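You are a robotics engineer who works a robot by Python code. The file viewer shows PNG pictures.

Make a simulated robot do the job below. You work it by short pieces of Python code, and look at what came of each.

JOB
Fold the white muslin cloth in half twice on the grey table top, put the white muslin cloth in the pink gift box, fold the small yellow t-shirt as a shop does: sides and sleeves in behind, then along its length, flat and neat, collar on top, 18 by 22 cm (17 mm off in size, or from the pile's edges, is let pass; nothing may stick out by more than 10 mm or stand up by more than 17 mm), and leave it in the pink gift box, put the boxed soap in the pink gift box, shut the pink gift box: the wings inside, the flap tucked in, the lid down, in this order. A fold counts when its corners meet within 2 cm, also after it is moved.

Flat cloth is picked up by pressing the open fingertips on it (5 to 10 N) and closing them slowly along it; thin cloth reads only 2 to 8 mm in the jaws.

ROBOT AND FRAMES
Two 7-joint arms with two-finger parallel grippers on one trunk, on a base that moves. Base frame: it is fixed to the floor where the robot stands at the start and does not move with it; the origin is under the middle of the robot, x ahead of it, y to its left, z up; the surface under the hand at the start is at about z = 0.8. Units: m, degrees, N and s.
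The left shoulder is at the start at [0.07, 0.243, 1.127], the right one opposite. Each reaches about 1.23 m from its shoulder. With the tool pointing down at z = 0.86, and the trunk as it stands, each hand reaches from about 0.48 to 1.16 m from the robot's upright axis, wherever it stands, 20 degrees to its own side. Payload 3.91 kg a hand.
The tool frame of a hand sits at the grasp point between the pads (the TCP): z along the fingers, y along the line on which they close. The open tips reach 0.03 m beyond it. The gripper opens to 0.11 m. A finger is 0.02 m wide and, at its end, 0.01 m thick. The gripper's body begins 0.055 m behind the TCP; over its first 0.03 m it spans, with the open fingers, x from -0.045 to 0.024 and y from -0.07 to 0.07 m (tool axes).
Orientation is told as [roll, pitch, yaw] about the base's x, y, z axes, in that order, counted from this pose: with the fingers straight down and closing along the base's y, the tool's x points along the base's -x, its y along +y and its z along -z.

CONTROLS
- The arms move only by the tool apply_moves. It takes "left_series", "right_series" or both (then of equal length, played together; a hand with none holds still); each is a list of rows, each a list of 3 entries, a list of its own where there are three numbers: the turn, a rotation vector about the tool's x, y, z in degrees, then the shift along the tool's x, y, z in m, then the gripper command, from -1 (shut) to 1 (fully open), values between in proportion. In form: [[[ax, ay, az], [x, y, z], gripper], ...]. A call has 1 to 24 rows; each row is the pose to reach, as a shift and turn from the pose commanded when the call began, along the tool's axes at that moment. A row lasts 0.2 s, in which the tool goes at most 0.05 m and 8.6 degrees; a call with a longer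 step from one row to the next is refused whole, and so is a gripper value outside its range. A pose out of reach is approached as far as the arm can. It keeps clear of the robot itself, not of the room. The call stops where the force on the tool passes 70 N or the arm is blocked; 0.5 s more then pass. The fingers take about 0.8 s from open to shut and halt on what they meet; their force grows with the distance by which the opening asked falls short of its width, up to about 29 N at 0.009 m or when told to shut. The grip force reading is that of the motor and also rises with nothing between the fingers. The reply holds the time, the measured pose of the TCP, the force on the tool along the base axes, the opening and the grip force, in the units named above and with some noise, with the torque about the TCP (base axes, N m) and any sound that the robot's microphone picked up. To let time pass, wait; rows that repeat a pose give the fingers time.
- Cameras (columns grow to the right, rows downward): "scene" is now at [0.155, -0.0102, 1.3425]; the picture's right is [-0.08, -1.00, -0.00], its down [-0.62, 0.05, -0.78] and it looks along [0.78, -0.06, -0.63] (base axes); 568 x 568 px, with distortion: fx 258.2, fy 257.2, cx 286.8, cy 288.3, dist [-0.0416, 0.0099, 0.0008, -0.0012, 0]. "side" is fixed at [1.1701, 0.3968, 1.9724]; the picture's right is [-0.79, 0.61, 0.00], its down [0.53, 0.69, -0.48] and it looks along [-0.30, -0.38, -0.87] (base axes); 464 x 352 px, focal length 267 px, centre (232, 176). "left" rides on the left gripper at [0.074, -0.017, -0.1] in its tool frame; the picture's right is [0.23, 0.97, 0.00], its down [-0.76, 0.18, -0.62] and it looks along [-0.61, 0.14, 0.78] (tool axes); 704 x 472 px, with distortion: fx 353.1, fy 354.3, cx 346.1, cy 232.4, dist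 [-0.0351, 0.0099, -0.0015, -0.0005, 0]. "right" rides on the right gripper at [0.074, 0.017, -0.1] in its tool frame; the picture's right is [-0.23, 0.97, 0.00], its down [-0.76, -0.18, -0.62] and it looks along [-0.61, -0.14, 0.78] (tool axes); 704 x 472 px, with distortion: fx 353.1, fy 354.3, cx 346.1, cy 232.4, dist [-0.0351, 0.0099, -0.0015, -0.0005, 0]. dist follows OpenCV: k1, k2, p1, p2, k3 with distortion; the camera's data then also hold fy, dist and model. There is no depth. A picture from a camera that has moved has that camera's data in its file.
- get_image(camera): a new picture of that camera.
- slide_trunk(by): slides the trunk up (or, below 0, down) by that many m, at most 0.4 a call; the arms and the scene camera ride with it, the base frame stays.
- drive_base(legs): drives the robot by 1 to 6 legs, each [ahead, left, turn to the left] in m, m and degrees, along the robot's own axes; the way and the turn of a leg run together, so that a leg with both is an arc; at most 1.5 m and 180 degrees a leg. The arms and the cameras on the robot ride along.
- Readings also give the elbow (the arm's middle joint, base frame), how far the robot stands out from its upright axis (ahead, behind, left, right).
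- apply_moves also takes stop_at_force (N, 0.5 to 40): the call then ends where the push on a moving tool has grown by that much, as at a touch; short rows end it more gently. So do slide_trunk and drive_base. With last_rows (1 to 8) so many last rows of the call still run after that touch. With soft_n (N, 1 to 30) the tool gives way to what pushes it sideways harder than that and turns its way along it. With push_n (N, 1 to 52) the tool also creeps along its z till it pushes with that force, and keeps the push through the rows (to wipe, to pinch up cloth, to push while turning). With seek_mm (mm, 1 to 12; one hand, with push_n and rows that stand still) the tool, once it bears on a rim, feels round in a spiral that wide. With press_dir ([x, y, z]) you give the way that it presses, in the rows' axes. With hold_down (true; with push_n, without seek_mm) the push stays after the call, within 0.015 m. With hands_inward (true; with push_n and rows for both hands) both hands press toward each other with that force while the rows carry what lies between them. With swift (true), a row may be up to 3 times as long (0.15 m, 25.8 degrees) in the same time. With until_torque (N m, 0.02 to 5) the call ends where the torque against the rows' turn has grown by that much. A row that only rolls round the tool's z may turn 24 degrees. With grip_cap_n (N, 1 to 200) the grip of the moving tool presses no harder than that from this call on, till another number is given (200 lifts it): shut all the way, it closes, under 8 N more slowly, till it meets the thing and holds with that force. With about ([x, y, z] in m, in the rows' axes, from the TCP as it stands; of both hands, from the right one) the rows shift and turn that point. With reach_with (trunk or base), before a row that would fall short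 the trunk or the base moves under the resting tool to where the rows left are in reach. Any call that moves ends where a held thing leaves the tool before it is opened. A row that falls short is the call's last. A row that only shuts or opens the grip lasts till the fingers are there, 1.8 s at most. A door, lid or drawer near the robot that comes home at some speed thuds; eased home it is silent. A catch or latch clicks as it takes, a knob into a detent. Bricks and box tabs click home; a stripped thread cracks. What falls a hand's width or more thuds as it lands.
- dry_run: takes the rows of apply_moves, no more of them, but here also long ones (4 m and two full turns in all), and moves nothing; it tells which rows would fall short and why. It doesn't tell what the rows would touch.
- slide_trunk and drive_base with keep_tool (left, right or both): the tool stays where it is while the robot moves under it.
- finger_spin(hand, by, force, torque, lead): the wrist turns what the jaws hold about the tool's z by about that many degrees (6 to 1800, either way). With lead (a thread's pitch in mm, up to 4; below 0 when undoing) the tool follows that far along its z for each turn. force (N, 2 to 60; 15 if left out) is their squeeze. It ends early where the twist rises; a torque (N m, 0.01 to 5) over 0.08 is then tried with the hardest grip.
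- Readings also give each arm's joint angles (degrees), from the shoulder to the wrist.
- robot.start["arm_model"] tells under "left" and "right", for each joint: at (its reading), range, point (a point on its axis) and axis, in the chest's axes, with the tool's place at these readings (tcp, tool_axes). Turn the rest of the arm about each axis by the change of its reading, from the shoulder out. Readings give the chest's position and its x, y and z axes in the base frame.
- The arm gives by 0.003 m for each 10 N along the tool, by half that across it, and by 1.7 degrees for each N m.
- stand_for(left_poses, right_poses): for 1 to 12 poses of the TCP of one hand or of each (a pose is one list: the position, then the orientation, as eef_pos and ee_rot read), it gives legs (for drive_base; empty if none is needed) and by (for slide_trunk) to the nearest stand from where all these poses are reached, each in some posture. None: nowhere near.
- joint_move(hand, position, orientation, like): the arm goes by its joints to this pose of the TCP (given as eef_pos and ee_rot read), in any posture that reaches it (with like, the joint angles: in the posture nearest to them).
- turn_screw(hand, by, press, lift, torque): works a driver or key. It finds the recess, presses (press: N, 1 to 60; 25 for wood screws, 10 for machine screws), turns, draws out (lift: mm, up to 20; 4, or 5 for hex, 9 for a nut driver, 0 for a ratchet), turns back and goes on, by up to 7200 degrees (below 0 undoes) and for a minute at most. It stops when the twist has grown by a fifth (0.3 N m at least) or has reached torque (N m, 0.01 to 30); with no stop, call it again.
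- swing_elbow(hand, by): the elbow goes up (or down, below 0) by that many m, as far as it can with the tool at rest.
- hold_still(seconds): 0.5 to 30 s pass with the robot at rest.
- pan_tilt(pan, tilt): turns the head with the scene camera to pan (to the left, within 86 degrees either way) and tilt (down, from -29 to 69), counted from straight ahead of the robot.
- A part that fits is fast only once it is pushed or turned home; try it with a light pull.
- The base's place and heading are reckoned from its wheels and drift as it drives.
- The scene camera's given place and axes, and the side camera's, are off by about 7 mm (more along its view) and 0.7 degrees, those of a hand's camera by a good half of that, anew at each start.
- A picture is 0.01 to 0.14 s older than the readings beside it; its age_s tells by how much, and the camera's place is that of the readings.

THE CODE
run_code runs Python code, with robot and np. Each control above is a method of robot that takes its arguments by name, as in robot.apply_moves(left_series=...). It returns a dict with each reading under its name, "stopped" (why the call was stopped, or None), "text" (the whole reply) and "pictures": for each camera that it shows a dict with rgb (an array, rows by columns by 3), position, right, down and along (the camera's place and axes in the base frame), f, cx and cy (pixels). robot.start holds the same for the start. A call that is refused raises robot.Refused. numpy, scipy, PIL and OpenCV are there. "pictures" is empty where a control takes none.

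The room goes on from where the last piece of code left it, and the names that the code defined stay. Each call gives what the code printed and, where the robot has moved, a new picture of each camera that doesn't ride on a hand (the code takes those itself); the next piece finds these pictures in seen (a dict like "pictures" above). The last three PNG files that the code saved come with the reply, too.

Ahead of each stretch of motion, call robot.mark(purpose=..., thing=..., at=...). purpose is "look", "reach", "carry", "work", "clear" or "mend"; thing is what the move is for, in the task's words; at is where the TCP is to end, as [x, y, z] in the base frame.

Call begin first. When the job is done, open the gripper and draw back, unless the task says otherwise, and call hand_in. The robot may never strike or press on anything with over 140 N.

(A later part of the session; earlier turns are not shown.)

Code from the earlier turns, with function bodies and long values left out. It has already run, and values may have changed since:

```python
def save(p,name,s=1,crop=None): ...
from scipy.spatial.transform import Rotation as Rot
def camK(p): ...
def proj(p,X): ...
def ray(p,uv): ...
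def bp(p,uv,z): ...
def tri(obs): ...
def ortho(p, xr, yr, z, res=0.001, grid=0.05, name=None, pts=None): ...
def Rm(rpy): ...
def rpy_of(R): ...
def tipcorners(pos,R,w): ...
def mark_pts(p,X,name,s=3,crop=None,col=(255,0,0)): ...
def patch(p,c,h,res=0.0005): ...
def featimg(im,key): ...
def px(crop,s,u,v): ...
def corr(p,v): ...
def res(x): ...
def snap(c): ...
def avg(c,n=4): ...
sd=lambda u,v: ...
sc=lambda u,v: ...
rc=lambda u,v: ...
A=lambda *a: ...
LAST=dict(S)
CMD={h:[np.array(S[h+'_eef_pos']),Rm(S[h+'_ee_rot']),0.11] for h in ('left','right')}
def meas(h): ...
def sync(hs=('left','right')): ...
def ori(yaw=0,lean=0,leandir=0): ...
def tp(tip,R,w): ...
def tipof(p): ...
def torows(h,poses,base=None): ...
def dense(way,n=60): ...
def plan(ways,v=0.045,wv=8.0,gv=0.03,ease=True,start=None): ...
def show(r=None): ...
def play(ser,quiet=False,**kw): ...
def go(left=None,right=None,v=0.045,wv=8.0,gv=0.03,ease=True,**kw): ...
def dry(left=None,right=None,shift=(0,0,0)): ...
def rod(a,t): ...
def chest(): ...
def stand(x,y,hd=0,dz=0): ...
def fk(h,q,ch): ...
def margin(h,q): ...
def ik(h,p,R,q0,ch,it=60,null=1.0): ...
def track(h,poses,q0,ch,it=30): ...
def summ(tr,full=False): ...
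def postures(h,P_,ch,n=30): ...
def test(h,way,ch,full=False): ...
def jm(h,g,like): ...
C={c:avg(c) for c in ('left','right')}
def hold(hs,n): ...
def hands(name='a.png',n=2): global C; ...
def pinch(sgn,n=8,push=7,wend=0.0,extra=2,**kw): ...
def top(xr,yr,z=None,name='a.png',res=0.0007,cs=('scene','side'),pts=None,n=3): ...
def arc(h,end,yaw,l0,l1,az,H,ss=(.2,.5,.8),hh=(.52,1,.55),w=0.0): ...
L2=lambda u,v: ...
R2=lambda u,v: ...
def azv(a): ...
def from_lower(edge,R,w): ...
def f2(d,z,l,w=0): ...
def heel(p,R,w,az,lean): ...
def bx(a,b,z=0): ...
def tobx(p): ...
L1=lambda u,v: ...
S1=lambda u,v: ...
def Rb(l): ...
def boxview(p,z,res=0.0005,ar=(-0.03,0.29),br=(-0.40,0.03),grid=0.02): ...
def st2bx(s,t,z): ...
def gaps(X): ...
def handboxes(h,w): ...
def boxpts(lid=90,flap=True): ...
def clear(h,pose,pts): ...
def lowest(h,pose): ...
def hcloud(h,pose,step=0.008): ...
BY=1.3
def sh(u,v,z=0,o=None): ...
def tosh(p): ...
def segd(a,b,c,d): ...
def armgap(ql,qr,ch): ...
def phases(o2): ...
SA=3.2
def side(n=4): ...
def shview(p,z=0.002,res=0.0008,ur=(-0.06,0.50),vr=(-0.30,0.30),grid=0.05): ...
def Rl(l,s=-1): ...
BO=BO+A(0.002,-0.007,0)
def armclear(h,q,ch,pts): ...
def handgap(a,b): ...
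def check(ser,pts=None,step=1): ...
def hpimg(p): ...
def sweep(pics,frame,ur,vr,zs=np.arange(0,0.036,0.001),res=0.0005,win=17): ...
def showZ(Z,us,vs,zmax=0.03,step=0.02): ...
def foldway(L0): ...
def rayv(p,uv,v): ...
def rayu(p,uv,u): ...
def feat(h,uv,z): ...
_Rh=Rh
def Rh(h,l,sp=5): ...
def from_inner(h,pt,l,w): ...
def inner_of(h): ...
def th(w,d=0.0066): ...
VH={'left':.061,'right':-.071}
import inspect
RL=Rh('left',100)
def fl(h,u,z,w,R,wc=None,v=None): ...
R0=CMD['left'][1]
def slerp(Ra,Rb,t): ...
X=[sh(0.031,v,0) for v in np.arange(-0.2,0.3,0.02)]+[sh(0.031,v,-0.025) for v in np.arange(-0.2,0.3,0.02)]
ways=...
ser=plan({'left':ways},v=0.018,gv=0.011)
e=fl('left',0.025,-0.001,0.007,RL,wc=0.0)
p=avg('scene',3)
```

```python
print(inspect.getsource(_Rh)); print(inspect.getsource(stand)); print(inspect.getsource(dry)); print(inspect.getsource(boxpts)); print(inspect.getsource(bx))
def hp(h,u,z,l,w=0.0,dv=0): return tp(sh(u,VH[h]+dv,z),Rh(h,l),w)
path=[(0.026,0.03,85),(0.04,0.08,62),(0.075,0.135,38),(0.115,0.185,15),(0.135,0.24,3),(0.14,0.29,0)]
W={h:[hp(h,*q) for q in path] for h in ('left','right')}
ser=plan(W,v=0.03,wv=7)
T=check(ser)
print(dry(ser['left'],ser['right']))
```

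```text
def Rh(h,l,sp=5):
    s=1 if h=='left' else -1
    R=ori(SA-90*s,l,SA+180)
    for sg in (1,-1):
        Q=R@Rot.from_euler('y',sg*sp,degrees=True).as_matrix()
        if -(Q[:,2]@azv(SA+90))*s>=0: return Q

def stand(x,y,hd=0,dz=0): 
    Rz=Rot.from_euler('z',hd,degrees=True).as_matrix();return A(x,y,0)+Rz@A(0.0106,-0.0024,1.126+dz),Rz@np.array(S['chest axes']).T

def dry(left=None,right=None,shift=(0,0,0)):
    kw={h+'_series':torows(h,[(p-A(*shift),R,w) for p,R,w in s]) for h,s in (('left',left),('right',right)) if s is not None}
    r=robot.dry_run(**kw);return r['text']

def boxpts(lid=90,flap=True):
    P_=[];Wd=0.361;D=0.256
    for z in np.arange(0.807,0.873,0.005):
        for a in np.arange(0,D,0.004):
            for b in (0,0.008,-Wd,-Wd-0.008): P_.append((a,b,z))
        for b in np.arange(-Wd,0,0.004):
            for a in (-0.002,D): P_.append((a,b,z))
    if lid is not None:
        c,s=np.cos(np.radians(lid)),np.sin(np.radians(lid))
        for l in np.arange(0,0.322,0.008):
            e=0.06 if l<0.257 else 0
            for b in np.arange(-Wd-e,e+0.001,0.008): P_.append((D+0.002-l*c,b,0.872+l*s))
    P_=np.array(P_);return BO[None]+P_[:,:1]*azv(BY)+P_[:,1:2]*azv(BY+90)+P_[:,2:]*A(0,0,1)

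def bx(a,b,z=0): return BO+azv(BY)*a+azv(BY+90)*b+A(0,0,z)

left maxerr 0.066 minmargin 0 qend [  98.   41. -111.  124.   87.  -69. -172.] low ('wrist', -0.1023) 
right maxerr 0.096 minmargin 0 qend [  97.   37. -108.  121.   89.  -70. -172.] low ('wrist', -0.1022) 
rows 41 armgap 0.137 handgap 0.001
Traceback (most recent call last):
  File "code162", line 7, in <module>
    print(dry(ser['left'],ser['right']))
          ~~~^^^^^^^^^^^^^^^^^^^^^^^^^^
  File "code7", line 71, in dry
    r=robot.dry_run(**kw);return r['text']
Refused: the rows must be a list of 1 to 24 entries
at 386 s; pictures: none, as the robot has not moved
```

```python
for h in W:
    print(h,np.round(CMD[h][1],2).tolist())
    for q in W[h]: print(np.round(q[1],2).tolist(),np.round(tosh(q[0]),3))
```

```text
left [[0.03, -0.17, 0.98], [1.0, -0.01, -0.03], [0.02, 0.98, 0.17]]
[[-0.03, -0.08, 1.0], [-1.0, -0.01, -0.03], [0.01, -1.0, -0.08]] [-0.004  0.064  0.032]
[[-0.02, -0.47, 0.88], [-1.0, -0.03, -0.03], [0.04, -0.88, -0.46]] [0.014 0.064 0.094]
[[0.01, -0.78, 0.62], [-1.0, -0.05, -0.05], [0.07, -0.62, -0.78]] [0.057 0.064 0.158]
[[0.04, -0.96, 0.27], [-1.0, -0.06, -0.07], [0.08, -0.26, -0.96]] [0.107 0.064 0.214]
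[[0.05, -1.0, 0.06], [-1.0, -0.06, -0.08], [0.08, -0.06, -0.99]] [0.133 0.064 0.27 ]
[[0.06, -1.0, 0.01], [-0.99, -0.06, -0.08], [0.08, -0.0, -1.0]] [0.14  0.064 0.32 ]
right [[0.14, 0.17, 0.97], [-0.99, 0.01, 0.14], [0.02, -0.98, 0.17]]
[[-0.14, 0.09, 0.99], [0.99, 0.01, 0.14], [0.01, 1.0, -0.09]] [-0.004 -0.074  0.033]
[[-0.13, 0.47, 0.87], [0.99, 0.03, 0.13], [0.04, 0.88, -0.47]] [ 0.014 -0.074  0.094]
[[-0.11, 0.79, 0.61], [0.99, 0.05, 0.12], [0.07, 0.61, -0.79]] [ 0.057 -0.074  0.159]
[[-0.08, 0.97, 0.25], [0.99, 0.06, 0.1], [0.08, 0.26, -0.96]] [ 0.107 -0.074  0.214]
[[-0.06, 1.0, 0.04], [0.99, 0.06, 0.09], [0.08, 0.05, -1.0]] [ 0.134 -0.074  0.27 ]
[[-0.06, 1.0, -0.01], [0.99, 0.06, 0.08], [0.08, -0.0, -1.0]] [ 0.14  -0.074  0.32 ]
at 386 s; pictures: none, as the robot has not moved
```

```python
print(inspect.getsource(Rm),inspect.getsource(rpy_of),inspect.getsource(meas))
import types
used={}
def names(co):
    s_=set(co.co_names)
    for c_ in co.co_consts:
        if isinstance(c_,types.CodeType): s_|=names(c_)
    return s_
G_=globals()
for k_,f_ in list(G_.items()):
    if isinstance(f_,types.FunctionType) and f_.__globals__ is G_:
        for n_ in names(f_.__code__):
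            if n_ in G_ and not callable(G_[n_]) and not isinstance(G_[n_],types.ModuleType): used.setdefault(n_,[]).append(k_)
for k_,v_ in used.items(): print(k_,v_[:8])
```

```text
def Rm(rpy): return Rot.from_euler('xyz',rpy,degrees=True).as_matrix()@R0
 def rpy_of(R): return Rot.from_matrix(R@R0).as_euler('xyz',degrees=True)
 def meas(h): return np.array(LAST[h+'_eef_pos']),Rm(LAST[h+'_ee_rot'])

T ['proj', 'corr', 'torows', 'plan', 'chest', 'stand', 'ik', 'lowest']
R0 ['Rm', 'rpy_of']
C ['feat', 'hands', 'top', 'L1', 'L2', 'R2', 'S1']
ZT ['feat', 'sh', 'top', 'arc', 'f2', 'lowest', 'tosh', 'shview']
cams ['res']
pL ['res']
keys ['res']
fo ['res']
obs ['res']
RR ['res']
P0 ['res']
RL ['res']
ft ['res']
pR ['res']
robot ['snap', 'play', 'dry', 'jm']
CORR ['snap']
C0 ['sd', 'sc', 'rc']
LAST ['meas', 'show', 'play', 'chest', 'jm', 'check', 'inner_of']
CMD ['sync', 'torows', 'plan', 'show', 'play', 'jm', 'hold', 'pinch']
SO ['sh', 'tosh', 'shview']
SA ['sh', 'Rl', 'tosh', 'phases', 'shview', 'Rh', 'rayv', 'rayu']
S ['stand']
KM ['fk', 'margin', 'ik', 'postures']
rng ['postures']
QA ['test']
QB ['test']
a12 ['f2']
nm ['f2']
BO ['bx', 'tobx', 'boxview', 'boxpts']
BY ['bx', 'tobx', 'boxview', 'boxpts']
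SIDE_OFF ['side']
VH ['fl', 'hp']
at 386 s; pictures: none, as the robot has not moved
```

```python
R0=np.diag([-1.,1.,-1.])
for h in ('left','right'):
    pm,Rmm=meas(h); print(h,np.round(pm-CMD[h][0],4),np.degrees(Rot.from_matrix(Rmm.T@CMD[h][1]).magnitude()))
W={h:[hp(h,*q) for q in path] for h in ('left','right')}
ser=plan(W,v=0.03,wv=7)
T=check(ser)
print(dry(ser['left'],ser['right']))
# lay-down from the box stand
pts=boxpts()
def hb(h,a,z,l,w=0.0,db=0): 
    R=Rot.from_euler('z',BY-SA,degrees=True).as_matrix()@Rh(h,l)
    return tp(bx(a,{'left':-0.035,'right':-0.167}[h]+db,0.803+z),R,w)
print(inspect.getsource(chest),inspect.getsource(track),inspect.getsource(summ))
for (x,y) in ((0.105,-0.6),(0.105,-0.68),(0.16,-0.68),(0.2,-0.68)):
    ch0=chest(); ch=(ch0[0]+A(x-0.1047,y+0.1115,0),ch0[1])
    TT={}
    for h in ('left','right'):
        st=tuple(ser[h][-1]); st=(st[0]+A(x-0.1047,y+0.1115,0),st[1],0)
        d=dense([st,hb(h,0.03,0.29,0),hb(h,0.03,0.18,0),hb(h,0.1,0.11,-5),hb(h,0.172,0.04,-5)],6)
        TT[h]=track(h,d,T[h][-1][0],ch)
        print((x,y),h,summ(TT[h]),TT[h][-1][0].round(0),min((clear(h,p_,pts) for p_ in d),key=lambda t:t[1]),round(min(armclear(h,t[0],ch,pts) for t in TT[h]),3))
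    print('armgap',min(armgap(a[0],b[0],ch) for a,b in zip(TT['left'],TT['right'])))
```

```text
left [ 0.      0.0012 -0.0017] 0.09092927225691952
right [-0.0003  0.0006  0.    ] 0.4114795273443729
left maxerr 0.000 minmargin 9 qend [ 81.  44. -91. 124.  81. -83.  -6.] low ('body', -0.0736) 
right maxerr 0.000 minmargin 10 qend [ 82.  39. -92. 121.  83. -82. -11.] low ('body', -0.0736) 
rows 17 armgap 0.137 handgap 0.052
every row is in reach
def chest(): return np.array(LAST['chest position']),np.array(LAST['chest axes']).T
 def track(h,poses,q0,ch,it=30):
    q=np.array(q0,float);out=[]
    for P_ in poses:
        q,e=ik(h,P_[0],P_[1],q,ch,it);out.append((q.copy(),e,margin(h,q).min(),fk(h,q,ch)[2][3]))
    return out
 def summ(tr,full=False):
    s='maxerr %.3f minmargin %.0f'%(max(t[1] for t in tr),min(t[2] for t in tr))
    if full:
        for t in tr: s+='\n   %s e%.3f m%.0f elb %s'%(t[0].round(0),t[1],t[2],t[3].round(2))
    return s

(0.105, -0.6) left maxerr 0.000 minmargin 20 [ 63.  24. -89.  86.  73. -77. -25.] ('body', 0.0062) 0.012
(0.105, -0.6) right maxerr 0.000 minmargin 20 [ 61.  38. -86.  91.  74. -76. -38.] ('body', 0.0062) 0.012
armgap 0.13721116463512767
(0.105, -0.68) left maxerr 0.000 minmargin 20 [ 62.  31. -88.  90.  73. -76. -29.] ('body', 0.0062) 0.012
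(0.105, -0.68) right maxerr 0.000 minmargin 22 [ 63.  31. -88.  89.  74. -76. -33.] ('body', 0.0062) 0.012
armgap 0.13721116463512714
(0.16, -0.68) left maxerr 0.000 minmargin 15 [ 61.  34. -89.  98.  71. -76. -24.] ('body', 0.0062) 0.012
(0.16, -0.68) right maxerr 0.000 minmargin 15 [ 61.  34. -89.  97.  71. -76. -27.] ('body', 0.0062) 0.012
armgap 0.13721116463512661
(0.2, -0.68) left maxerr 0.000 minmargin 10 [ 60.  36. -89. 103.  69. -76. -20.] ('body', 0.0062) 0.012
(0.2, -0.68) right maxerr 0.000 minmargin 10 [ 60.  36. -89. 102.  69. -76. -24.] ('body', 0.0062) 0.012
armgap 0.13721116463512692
at 386 s; pictures: scene, side
```

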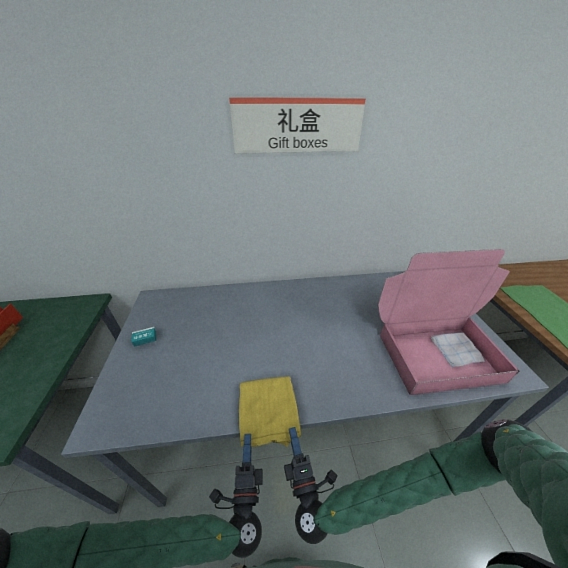

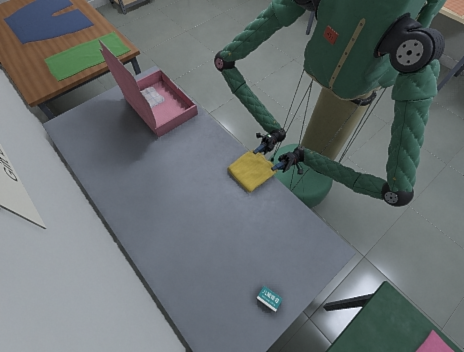

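```python
path=[(0.025,0.025,88),(0.04,0.08,62),(0.075,0.135,38),(0.115,0.185,15),(0.135,0.24,3),(0.14,0.29,0)]
W={h:[hp(h,*q) for q in path] for h in ('left','right')}
ser=plan(W,v=0.025,wv=6)
print(len(ser['left']))
robot.mark(purpose='carry',thing='small yellow t-shirt',at=list(map(float,W['right'][-1][0])))
r=play(ser)
hands('a.png',3)
p=avg('scene',3)
mark_pts(p,None,'b.png',s=5,crop=(180,230,360,440));
s_=side(3); mark_pts(s_,None,'c.png',s=7,crop=(190,80,330,220));
```

```text
20
t 390.5 stopped None
left tip [ 0.7088 -0.0231  1.0888] rot [0.0, -4.9, -86.8] err [ 0.8  0.6 -2.2] F [0.4, -0.1, -0.3] w 0.0072 gf 19.7 q [57.1, 40.3, -63.1, 125.8, 72.2, -102.3, -9.6]
right tip [ 0.7144 -0.1563  1.0911] rot [-0.2, -5.3, 93.1] err [-1.2 -0.9  0.1] F [0.0, -0.1, -0.4] w 0.0064 gf 21.2 q [66.3, 37.8, -73.4, 123.4, 75.5, -96.0, -12.0]
left joints allow a turn about the tool's z of: [160.0, -180.0] | right joints allow a turn about the tool's z of: [190.0, -160.0]
at 391 s; pictures: scene, side, a.png, b.png, c.png
```

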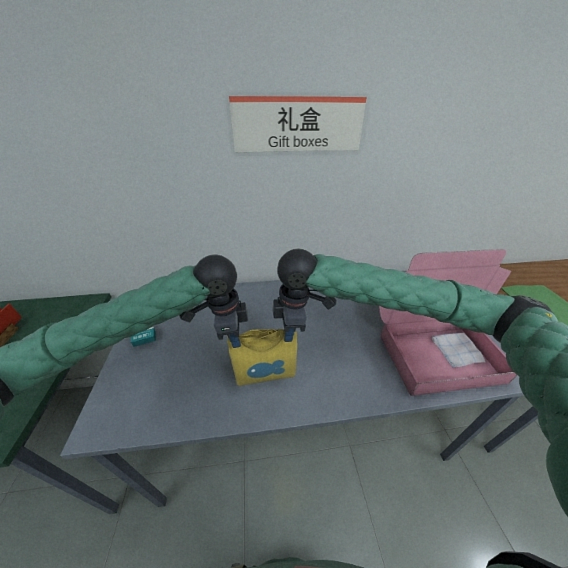

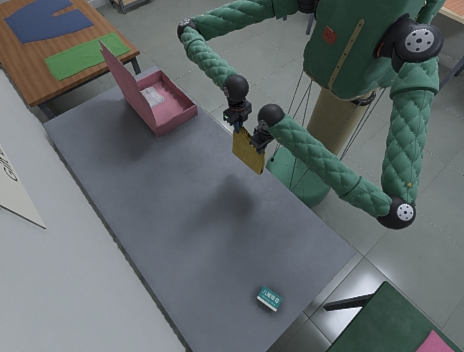

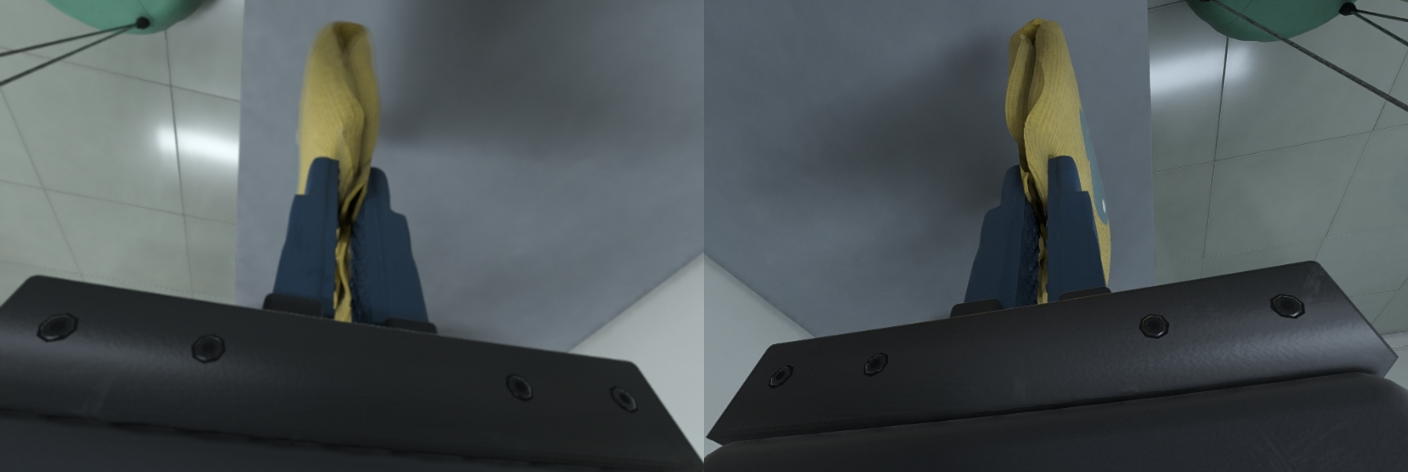

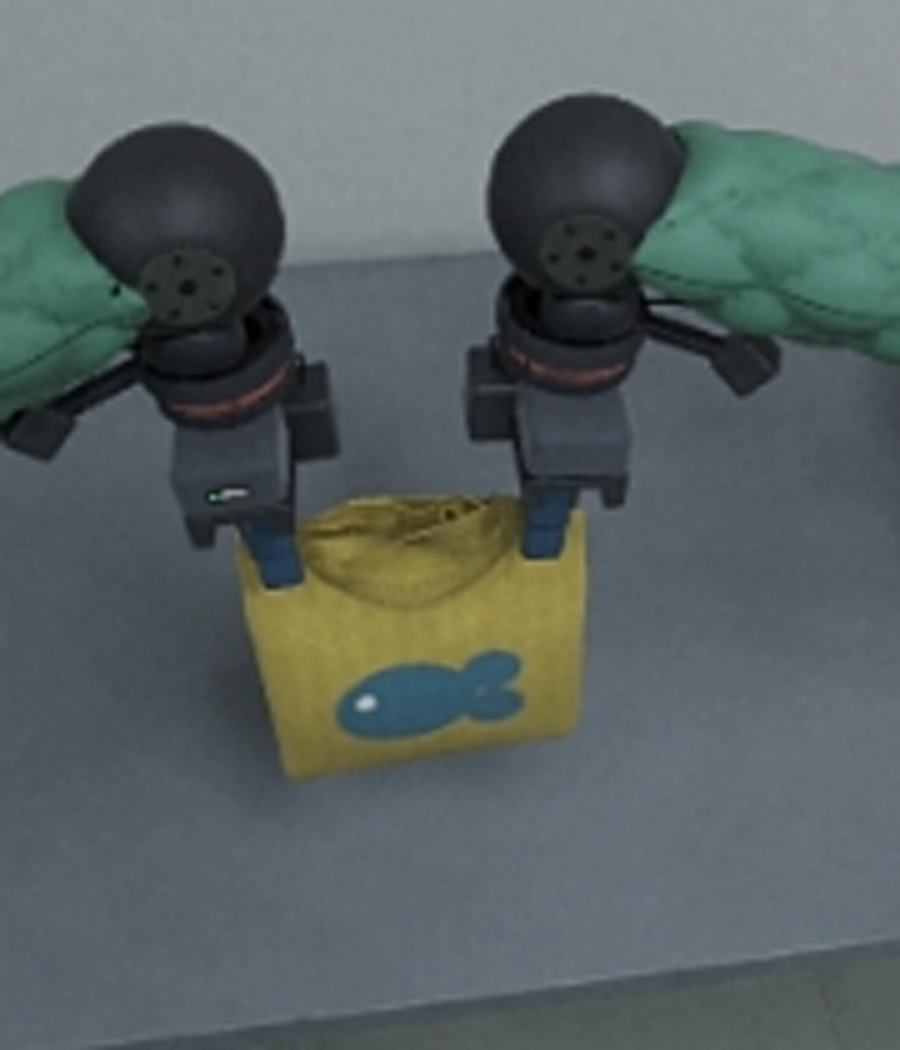

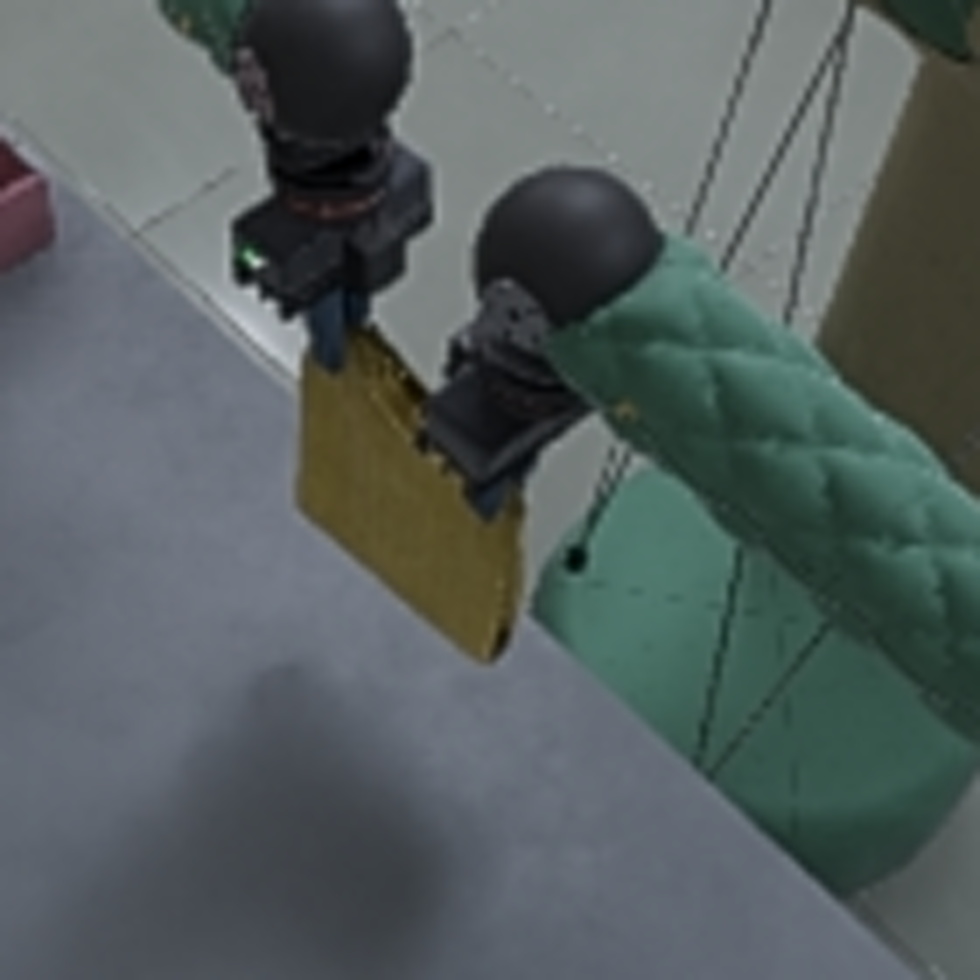

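```python
ps=p; pl,pr=C['left'],C['right']
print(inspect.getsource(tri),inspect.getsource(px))
bl=tri([(ps,px((180,230),5,288,778)),(s_,px((190,80),7,490,660))]); print(bl)
br=tri([(ps,px((180,230),5,577,733)),(s_,px((190,80),7,298,505))]); print(br)
print(tri([(ps,px((180,230),5,288,778)),(pl,(342,24))]),tri([(ps,px((180,230),5,577,733)),(pr,(1035-704,21))]))
print(LAST['left_elbow'],LAST['right_elbow'],LAST['stands out'])
```

```text
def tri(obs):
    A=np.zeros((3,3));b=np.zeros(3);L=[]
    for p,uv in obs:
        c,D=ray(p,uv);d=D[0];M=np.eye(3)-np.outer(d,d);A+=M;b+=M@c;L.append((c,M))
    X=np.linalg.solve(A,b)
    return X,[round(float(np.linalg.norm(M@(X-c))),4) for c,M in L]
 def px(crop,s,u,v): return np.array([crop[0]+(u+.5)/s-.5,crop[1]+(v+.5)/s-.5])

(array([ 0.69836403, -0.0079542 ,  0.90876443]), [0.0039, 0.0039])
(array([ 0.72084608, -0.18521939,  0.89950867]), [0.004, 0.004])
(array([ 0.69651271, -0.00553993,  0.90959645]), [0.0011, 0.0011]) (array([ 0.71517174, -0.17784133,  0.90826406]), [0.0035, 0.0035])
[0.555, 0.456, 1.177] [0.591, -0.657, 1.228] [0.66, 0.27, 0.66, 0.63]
at 391 s; pictures: none, as the robot has not moved
```

```python
robot.mark(purpose='carry',thing='small yellow t-shirt',at=[0.715,-0.75,1.12])
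r=robot.drive_base(legs=[[0.004,-0.597,0]]); LAST.update(r); sync(); show(r)
print(r['robot x, y, heading'],r['chest position'],r['head pan, tilt'])
for h in CMD: CMD[h][2]=0.0
hands('a.png',3)
p=avg('scene',4)
mark_pts(p,[bx(a,b,z) for a in (0,0.256) for b in (0,-0.361) for z in (0.803,0.872)],'b.png',s=4,crop=(150,200,450,450));
```

```text
t 395.1 stopped None
left tip [ 0.7115 -0.6093  1.0881] rot [0.0, -5.0, -87.4] err [0. 0. 0.] F [0.1, -0.8, -0.3] w 0.0072 gf 19.6 q [57.0, 40.3, -63.1, 125.8, 72.1, -102.3, -9.6]
right tip [ 0.7157 -0.7428  1.0912] rot [-0.3, -5.3, 92.5] err [0. 0. 0.] F [-0.1, -0.4, 0.1] w 0.0064 gf 21.1 q [66.3, 37.8, -73.4, 123.4, 75.5, -95.9, -12.0]
[0.1115, -0.6893, -0.9] [0.1228, -0.6881, 1.3978] [-4.6, 38.2]
at 395 s; pictures: scene, side, a.png, b.png
```

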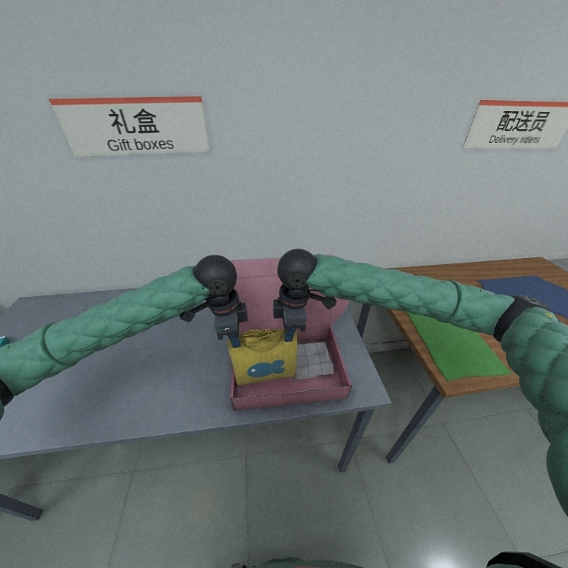

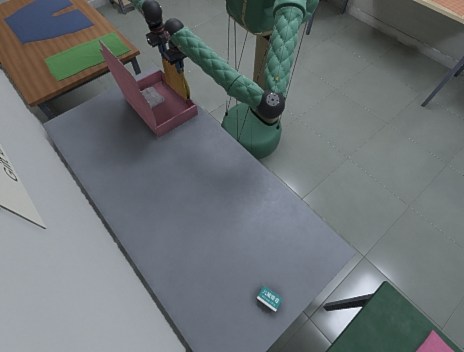

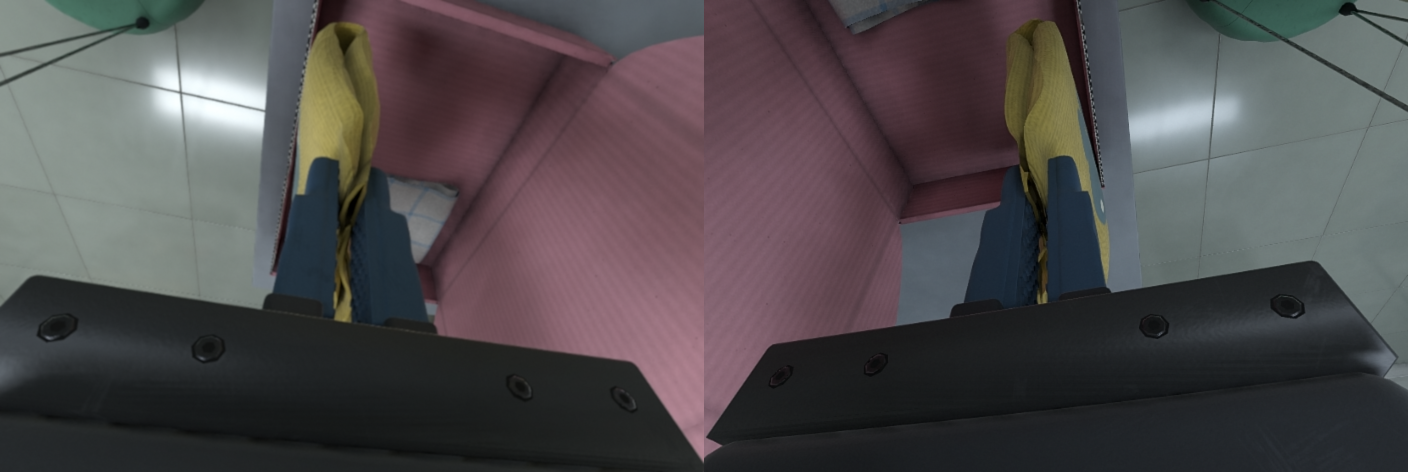

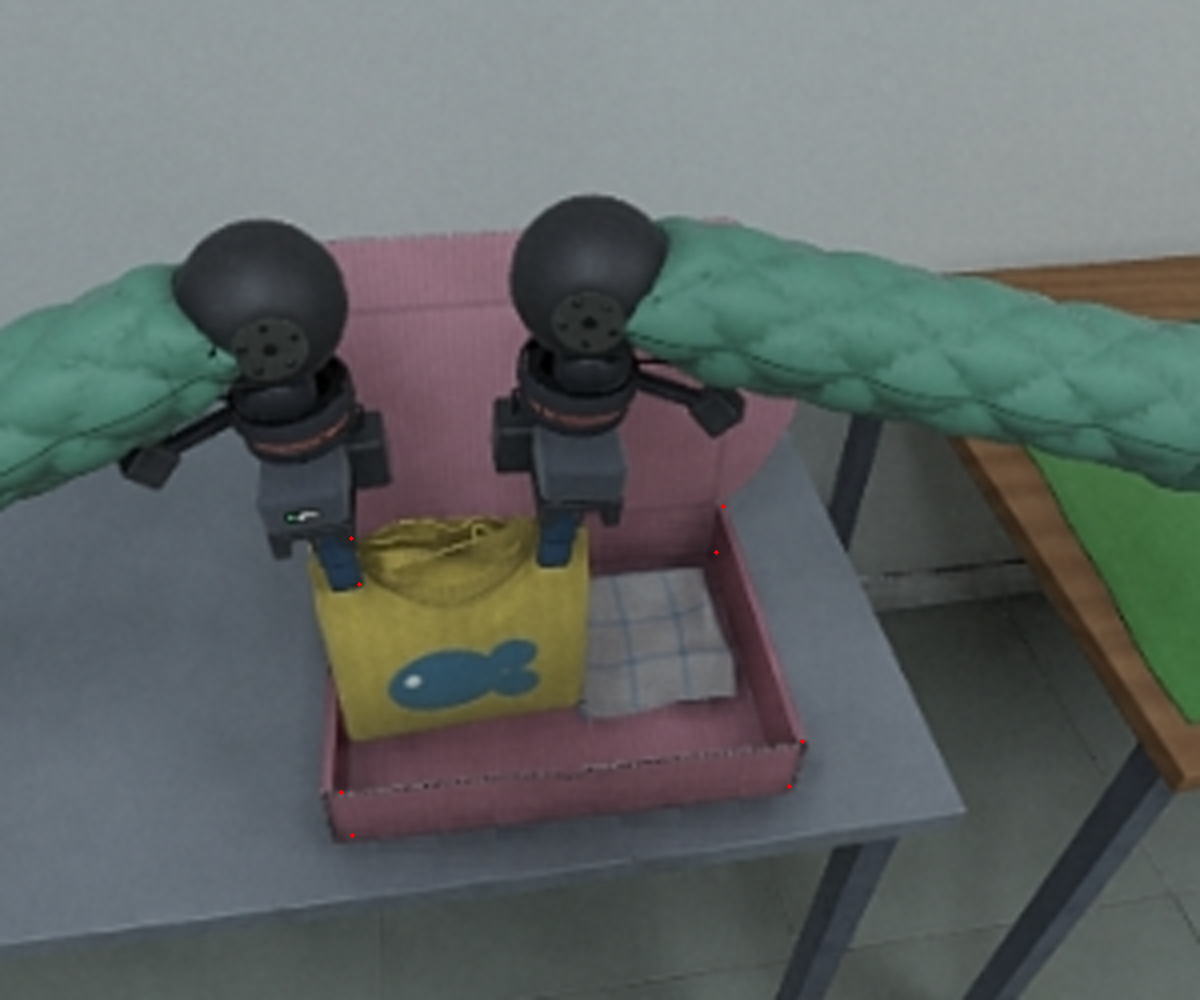

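```python
def boxlines(n=25):
    t=np.linspace(0,1,n);L=[]
    D=0.256;Wd=0.361
    for z in (0.803,0.872):
        L+=[bx(D*s,0,z) for s in t]+[bx(D*s,-Wd,z) for s in t]+[bx(0,-Wd*s,z) for s in t]+[bx(D,-Wd*s,z) for s in t]
    return np.array(L)
def projok(p,X):
    X=np.array(X);d=(X-p['position']);z=d@np.array(p['along']);ok=(z>0.02)&(np.linalg.norm(d,axis=1)<z*1.9);return X[ok]
C['left']=avg('left',5);C['right']=avg('right',5)
def bright(p,g=0.6):
    q=dict(p);q['rgb']=(255*(p['rgb']/255.)**g).astype(np.uint8);return q
mark_pts(bright(C['left']),projok(C['left'],boxlines()),'a.png',s=3,crop=(240,0,704,340),col=(0,255,0))
mark_pts(bright(C['right']),projok(C['right'],boxlines()),'b.png',s=3,crop=(0,0,464,340),col=(0,255,0));
```

```text
at 395 s; pictures: a.png, b.png
```

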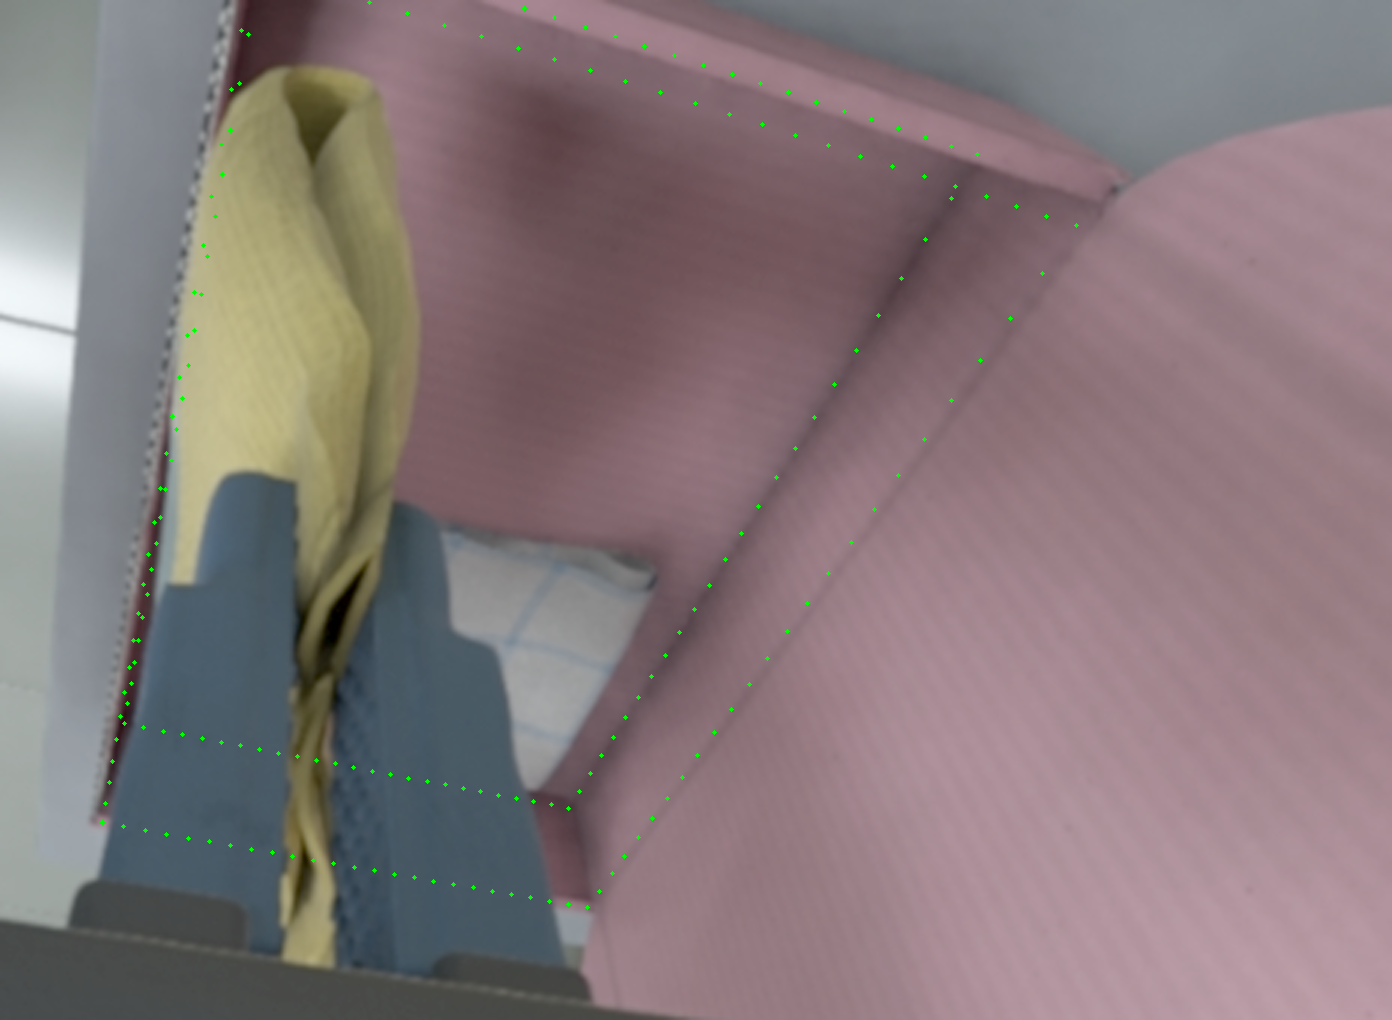

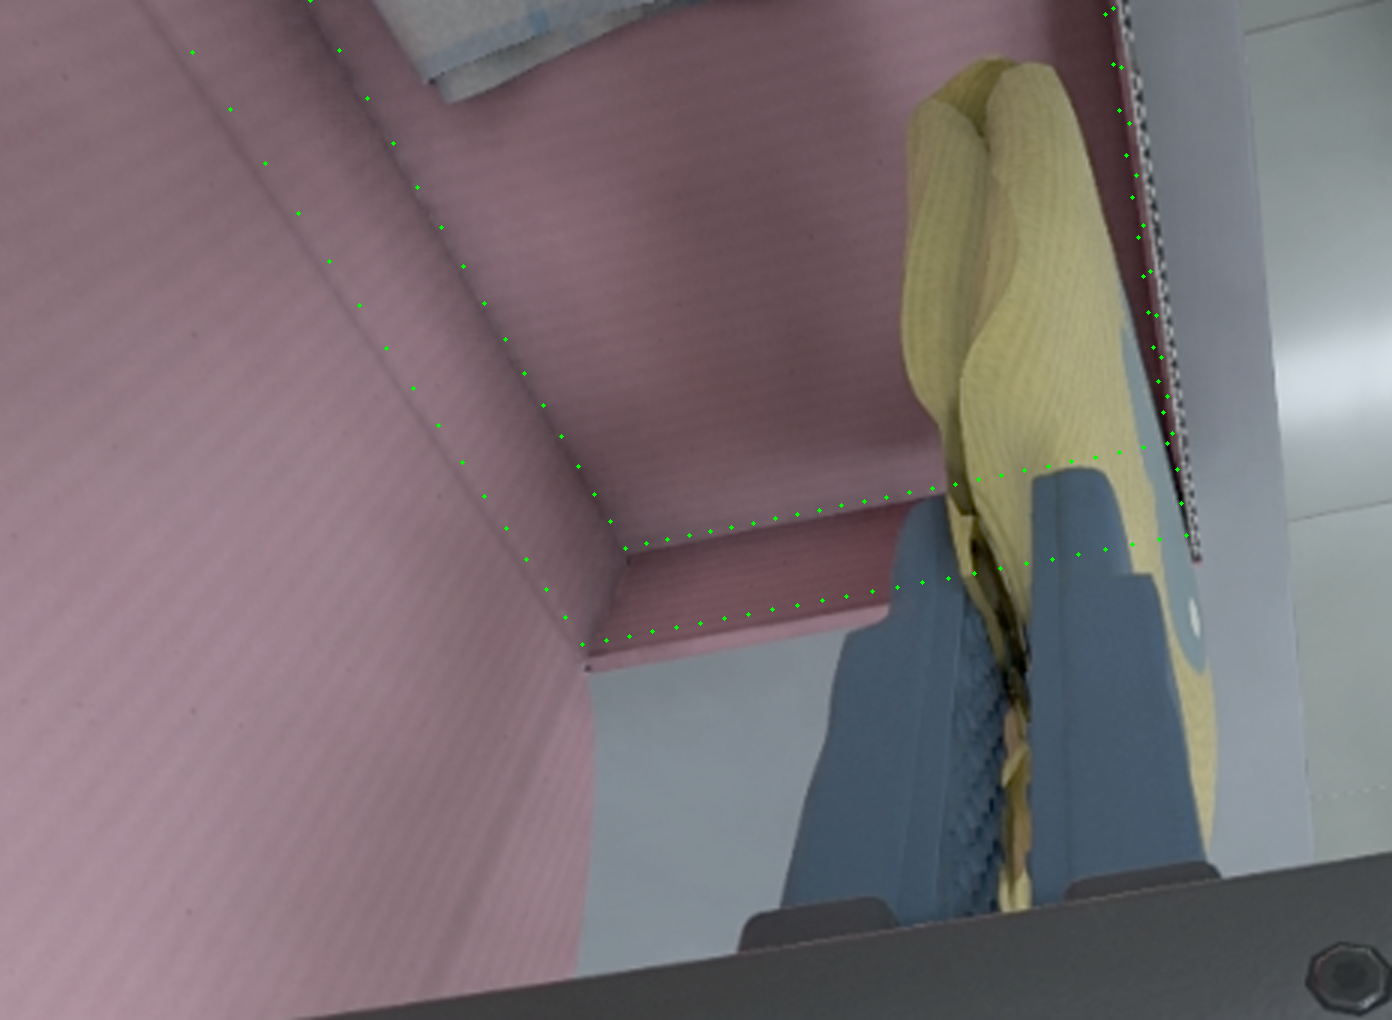

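```python
pl,pr=C['left'],C['right']
def B_(p,crop,u,v,z,s=3): return np.round(tobx(np.array(bp(p,px(crop,s,u,v),z)).reshape(-1)),4)
print('L wall inner top',B_(pl,(240,0),1100,203,0.872),B_(pl,(240,0),600,42,0.872),B_(pr,(0,0),590,655,0.872),B_(pr,(0,0),880,603,0.872))
print('L wall outer top',B_(pl,(240,0),1115,176,0.872),B_(pl,(240,0),620,8,0.872),B_(pr,(0,0),590,672,0.872))
print('front',B_(pl,(240,0),222,40,0.872),B_(pl,(240,0),100,800,0.872),B_(pr,(0,0),1128,10,0.872),B_(pr,(0,0),1195,550,0.872))
print('floor',B_(pr,(0,0),628,557,0.803),B_(pr,(0,0),310,5,0.803),B_(pl,(240,0),965,175,0.803),B_(pl,(240,0),578,805,0.803))
print('hinge',B_(pr,(0,0),140,0,0.872),B_(pl,(240,0),800,628,0.872))
print('back-left top',tobx(tri([(pl,px((240,0),3,1100,203)),(pr,px((0,0),3,590,655))])[0]))
print('muslin',B_(pr,(0,0),447,103,0.805),B_(pr,(0,0),428,80,0.81),B_(pl,(240,0),655,565,0.805),B_(pl,(240,0),450,527,0.805),B_(pr,(0,0),650,8,0.805))
print('scene',B_(p,(150,200),326,795,0.872,4),B_(p,(150,200),806,742,0.872,4))
for h in CMD: print(h,tobx(tipof(CMD[h])).round(4))
print('fold L',tobx(tri([(p,px((150,200),4,350,738)),(pl,(342,24))])[0]),'fold R',tobx(tri([(p,px((150,200),4,582,704)),(pr,(1035-704,21))])[0]))
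X=[bx(0.258,b,0.872+l) for l in (0.1,0.2,0.257,0.322) for b in np.arange(-0.42,0.061,0.03)]
mark_pts(p,X,'a.png',s=4,crop=(150,200,450,450));
s_=side(4); mark_pts(s_,list(boxlines(8))+X,'b.png',s=8,crop=(85,25,215,150));
```

```text
L wall inner top [0.2585 0.0074 0.872 ] [0.0959 0.0071 0.872 ] [0.2559 0.0063 0.872 ] [0.1265 0.0065 0.872 ]
L wall outer top [0.2573 0.015  0.872 ] [0.0978 0.0159 0.872 ] [0.2607 0.0153 0.872 ]
front [-0.0046 -0.0188  0.872 ] [-0.0026 -0.3446  0.872 ] [-0.004 -0.179  0.872] [-0.0028  0.0081  0.872 ]
floor [0.2572 0.0052 0.803 ] [ 0.257  -0.2243  0.803 ] [ 0.2562 -0.007   0.803 ] [ 0.2607 -0.3572  0.803 ]
hinge [ 0.2608 -0.2394  0.872 ] [ 0.2604 -0.1626  0.872 ]
back-left top [0.25772976 0.00738229 0.87123719]
muslin [ 0.2284 -0.1883  0.805 ] [ 0.2281 -0.1968  0.81  ] [ 0.2254 -0.1906  0.805 ] [ 0.1272 -0.1957  0.805 ] [ 0.1469 -0.1993  0.805 ]
scene [-0.0015  0.0113  0.872 ] [-0.0013 -0.3636  0.872 ]
left [ 0.0305 -0.0284  1.0881]
right [ 0.0317 -0.162   1.0912]
fold L [ 0.01891632 -0.01121378  0.91395507] fold R [ 0.03133379 -0.18511893  0.91122655]
at 395 s; pictures: a.png, b.png
```

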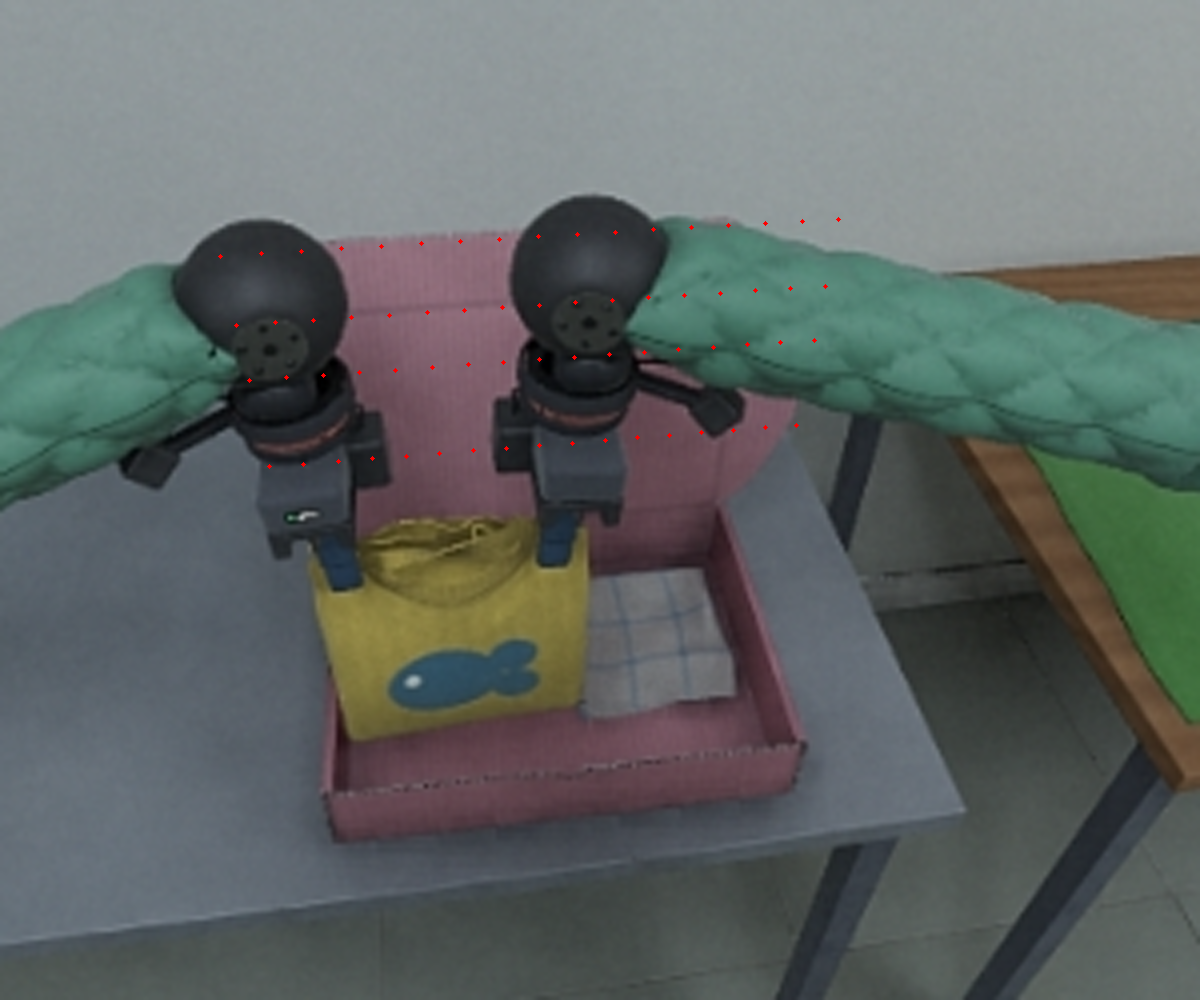

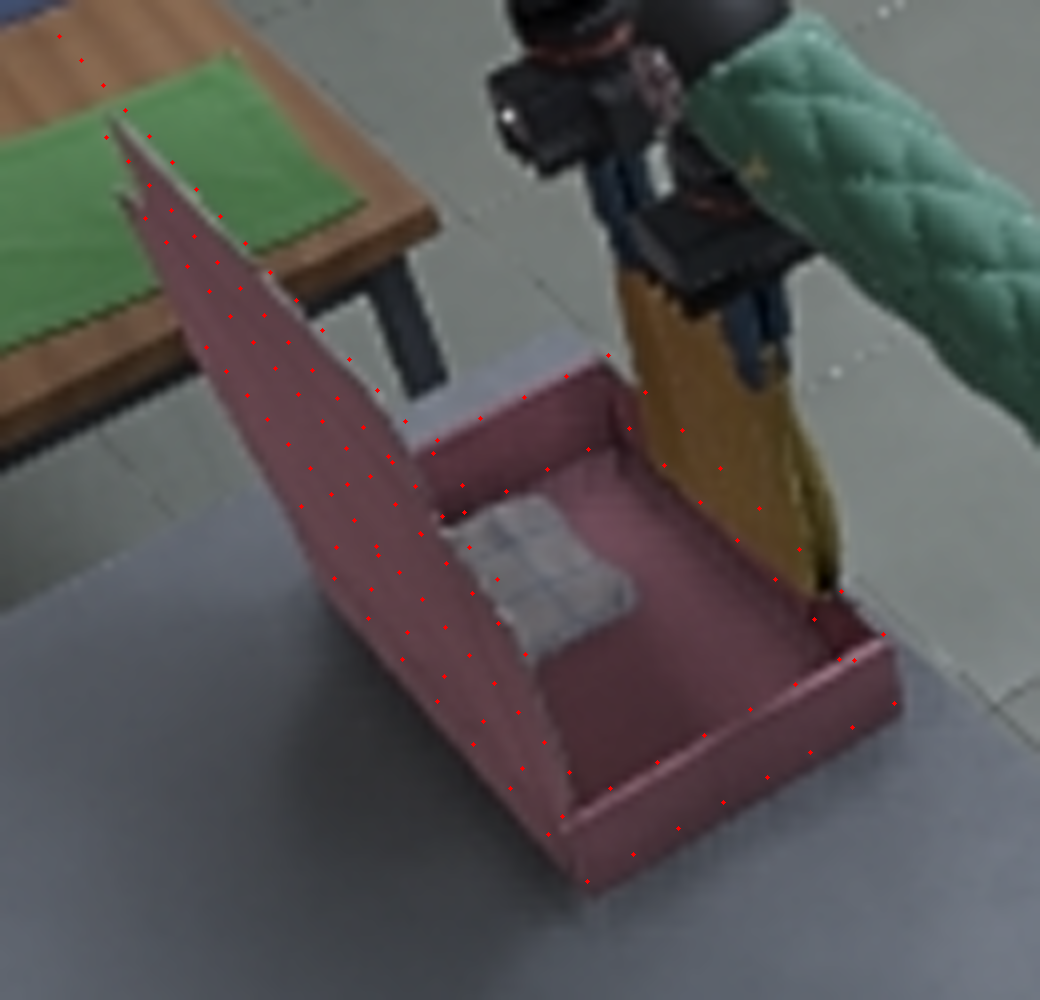

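```python
BO=BO+azv(BY+90)*0.007; pts=boxpts()
HB={'left':-0.033,'right':-0.166}
def hb(h,a,z,l,w=0.0,db=0): 
    R=Rot.from_euler('z',BY-SA,degrees=True).as_matrix()@Rh(h,l)
    return tp(bx(a,HB[h]+db,0.803+z),R,w)
path=[(0.036,0.24,0,0,-0.004),(0.034,0.19,0,0,-0.002),(0.048,0.168,-3,0,0),(0.075,0.142,-6,0,0),(0.105,0.112,-8,0,0)]
W={h:[hb(h,*q) for q in path] for h in ('left','right')}
ser=plan(W,v=0.018,wv=6)
check(ser,pts)
robot.mark(purpose='carry',thing='small yellow t-shirt',at=list(map(float,hb('right',0.172,0.04,-3)[0])))
r=play(ser)
hands('a.png',3)
p=avg('scene',3)
mark_pts(p,None,'b.png',s=6,crop=(200,270,370,430));
s_=side(3); mark_pts(s_,None,'c.png',s=8,crop=(110,40,215,150));
```

```text
left maxerr 0.000 minmargin 20 qend [ 68.  39. -91. 104.  79. -79. -22.] low ('body', 0.186) box ('f+', 0.0466) arm 0.068
right maxerr 0.000 minmargin 22 qend [ 69.  33. -92. 102.  79. -79. -23.] low ('body', 0.186) box ('body', 0.0672) arm 0.068
rows 13 armgap 0.138 handgap 0.053
t 399.1 stopped None
left tip [ 0.7855 -0.6063  0.915 ] rot [-7.8, -4.9, -88.2] err [-0.5 -1.1  0. ] F [0.3, -0.4, 0.1] w 0.0072 gf 19.5 q [50.5, 36.8, -68.1, 106.0, 68.0, -93.1, -25.1]
right tip [ 0.7889 -0.7404  0.9147] rot [7.8, -4.8, 90.6] err [-0.1 -2.1 -0.3] F [-0.2, -0.3, 0.2] w 0.0064 gf 21.4 q [59.0, 33.1, -78.9, 103.2, 72.1, -88.1, -24.4]
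left joints allow a turn about the tool's z of: [150.0, -210.0] | right joints allow a turn about the tool's z of: [210.0, -150.0]
at 399 s; pictures: scene, side, a.png, b.png, c.png
```

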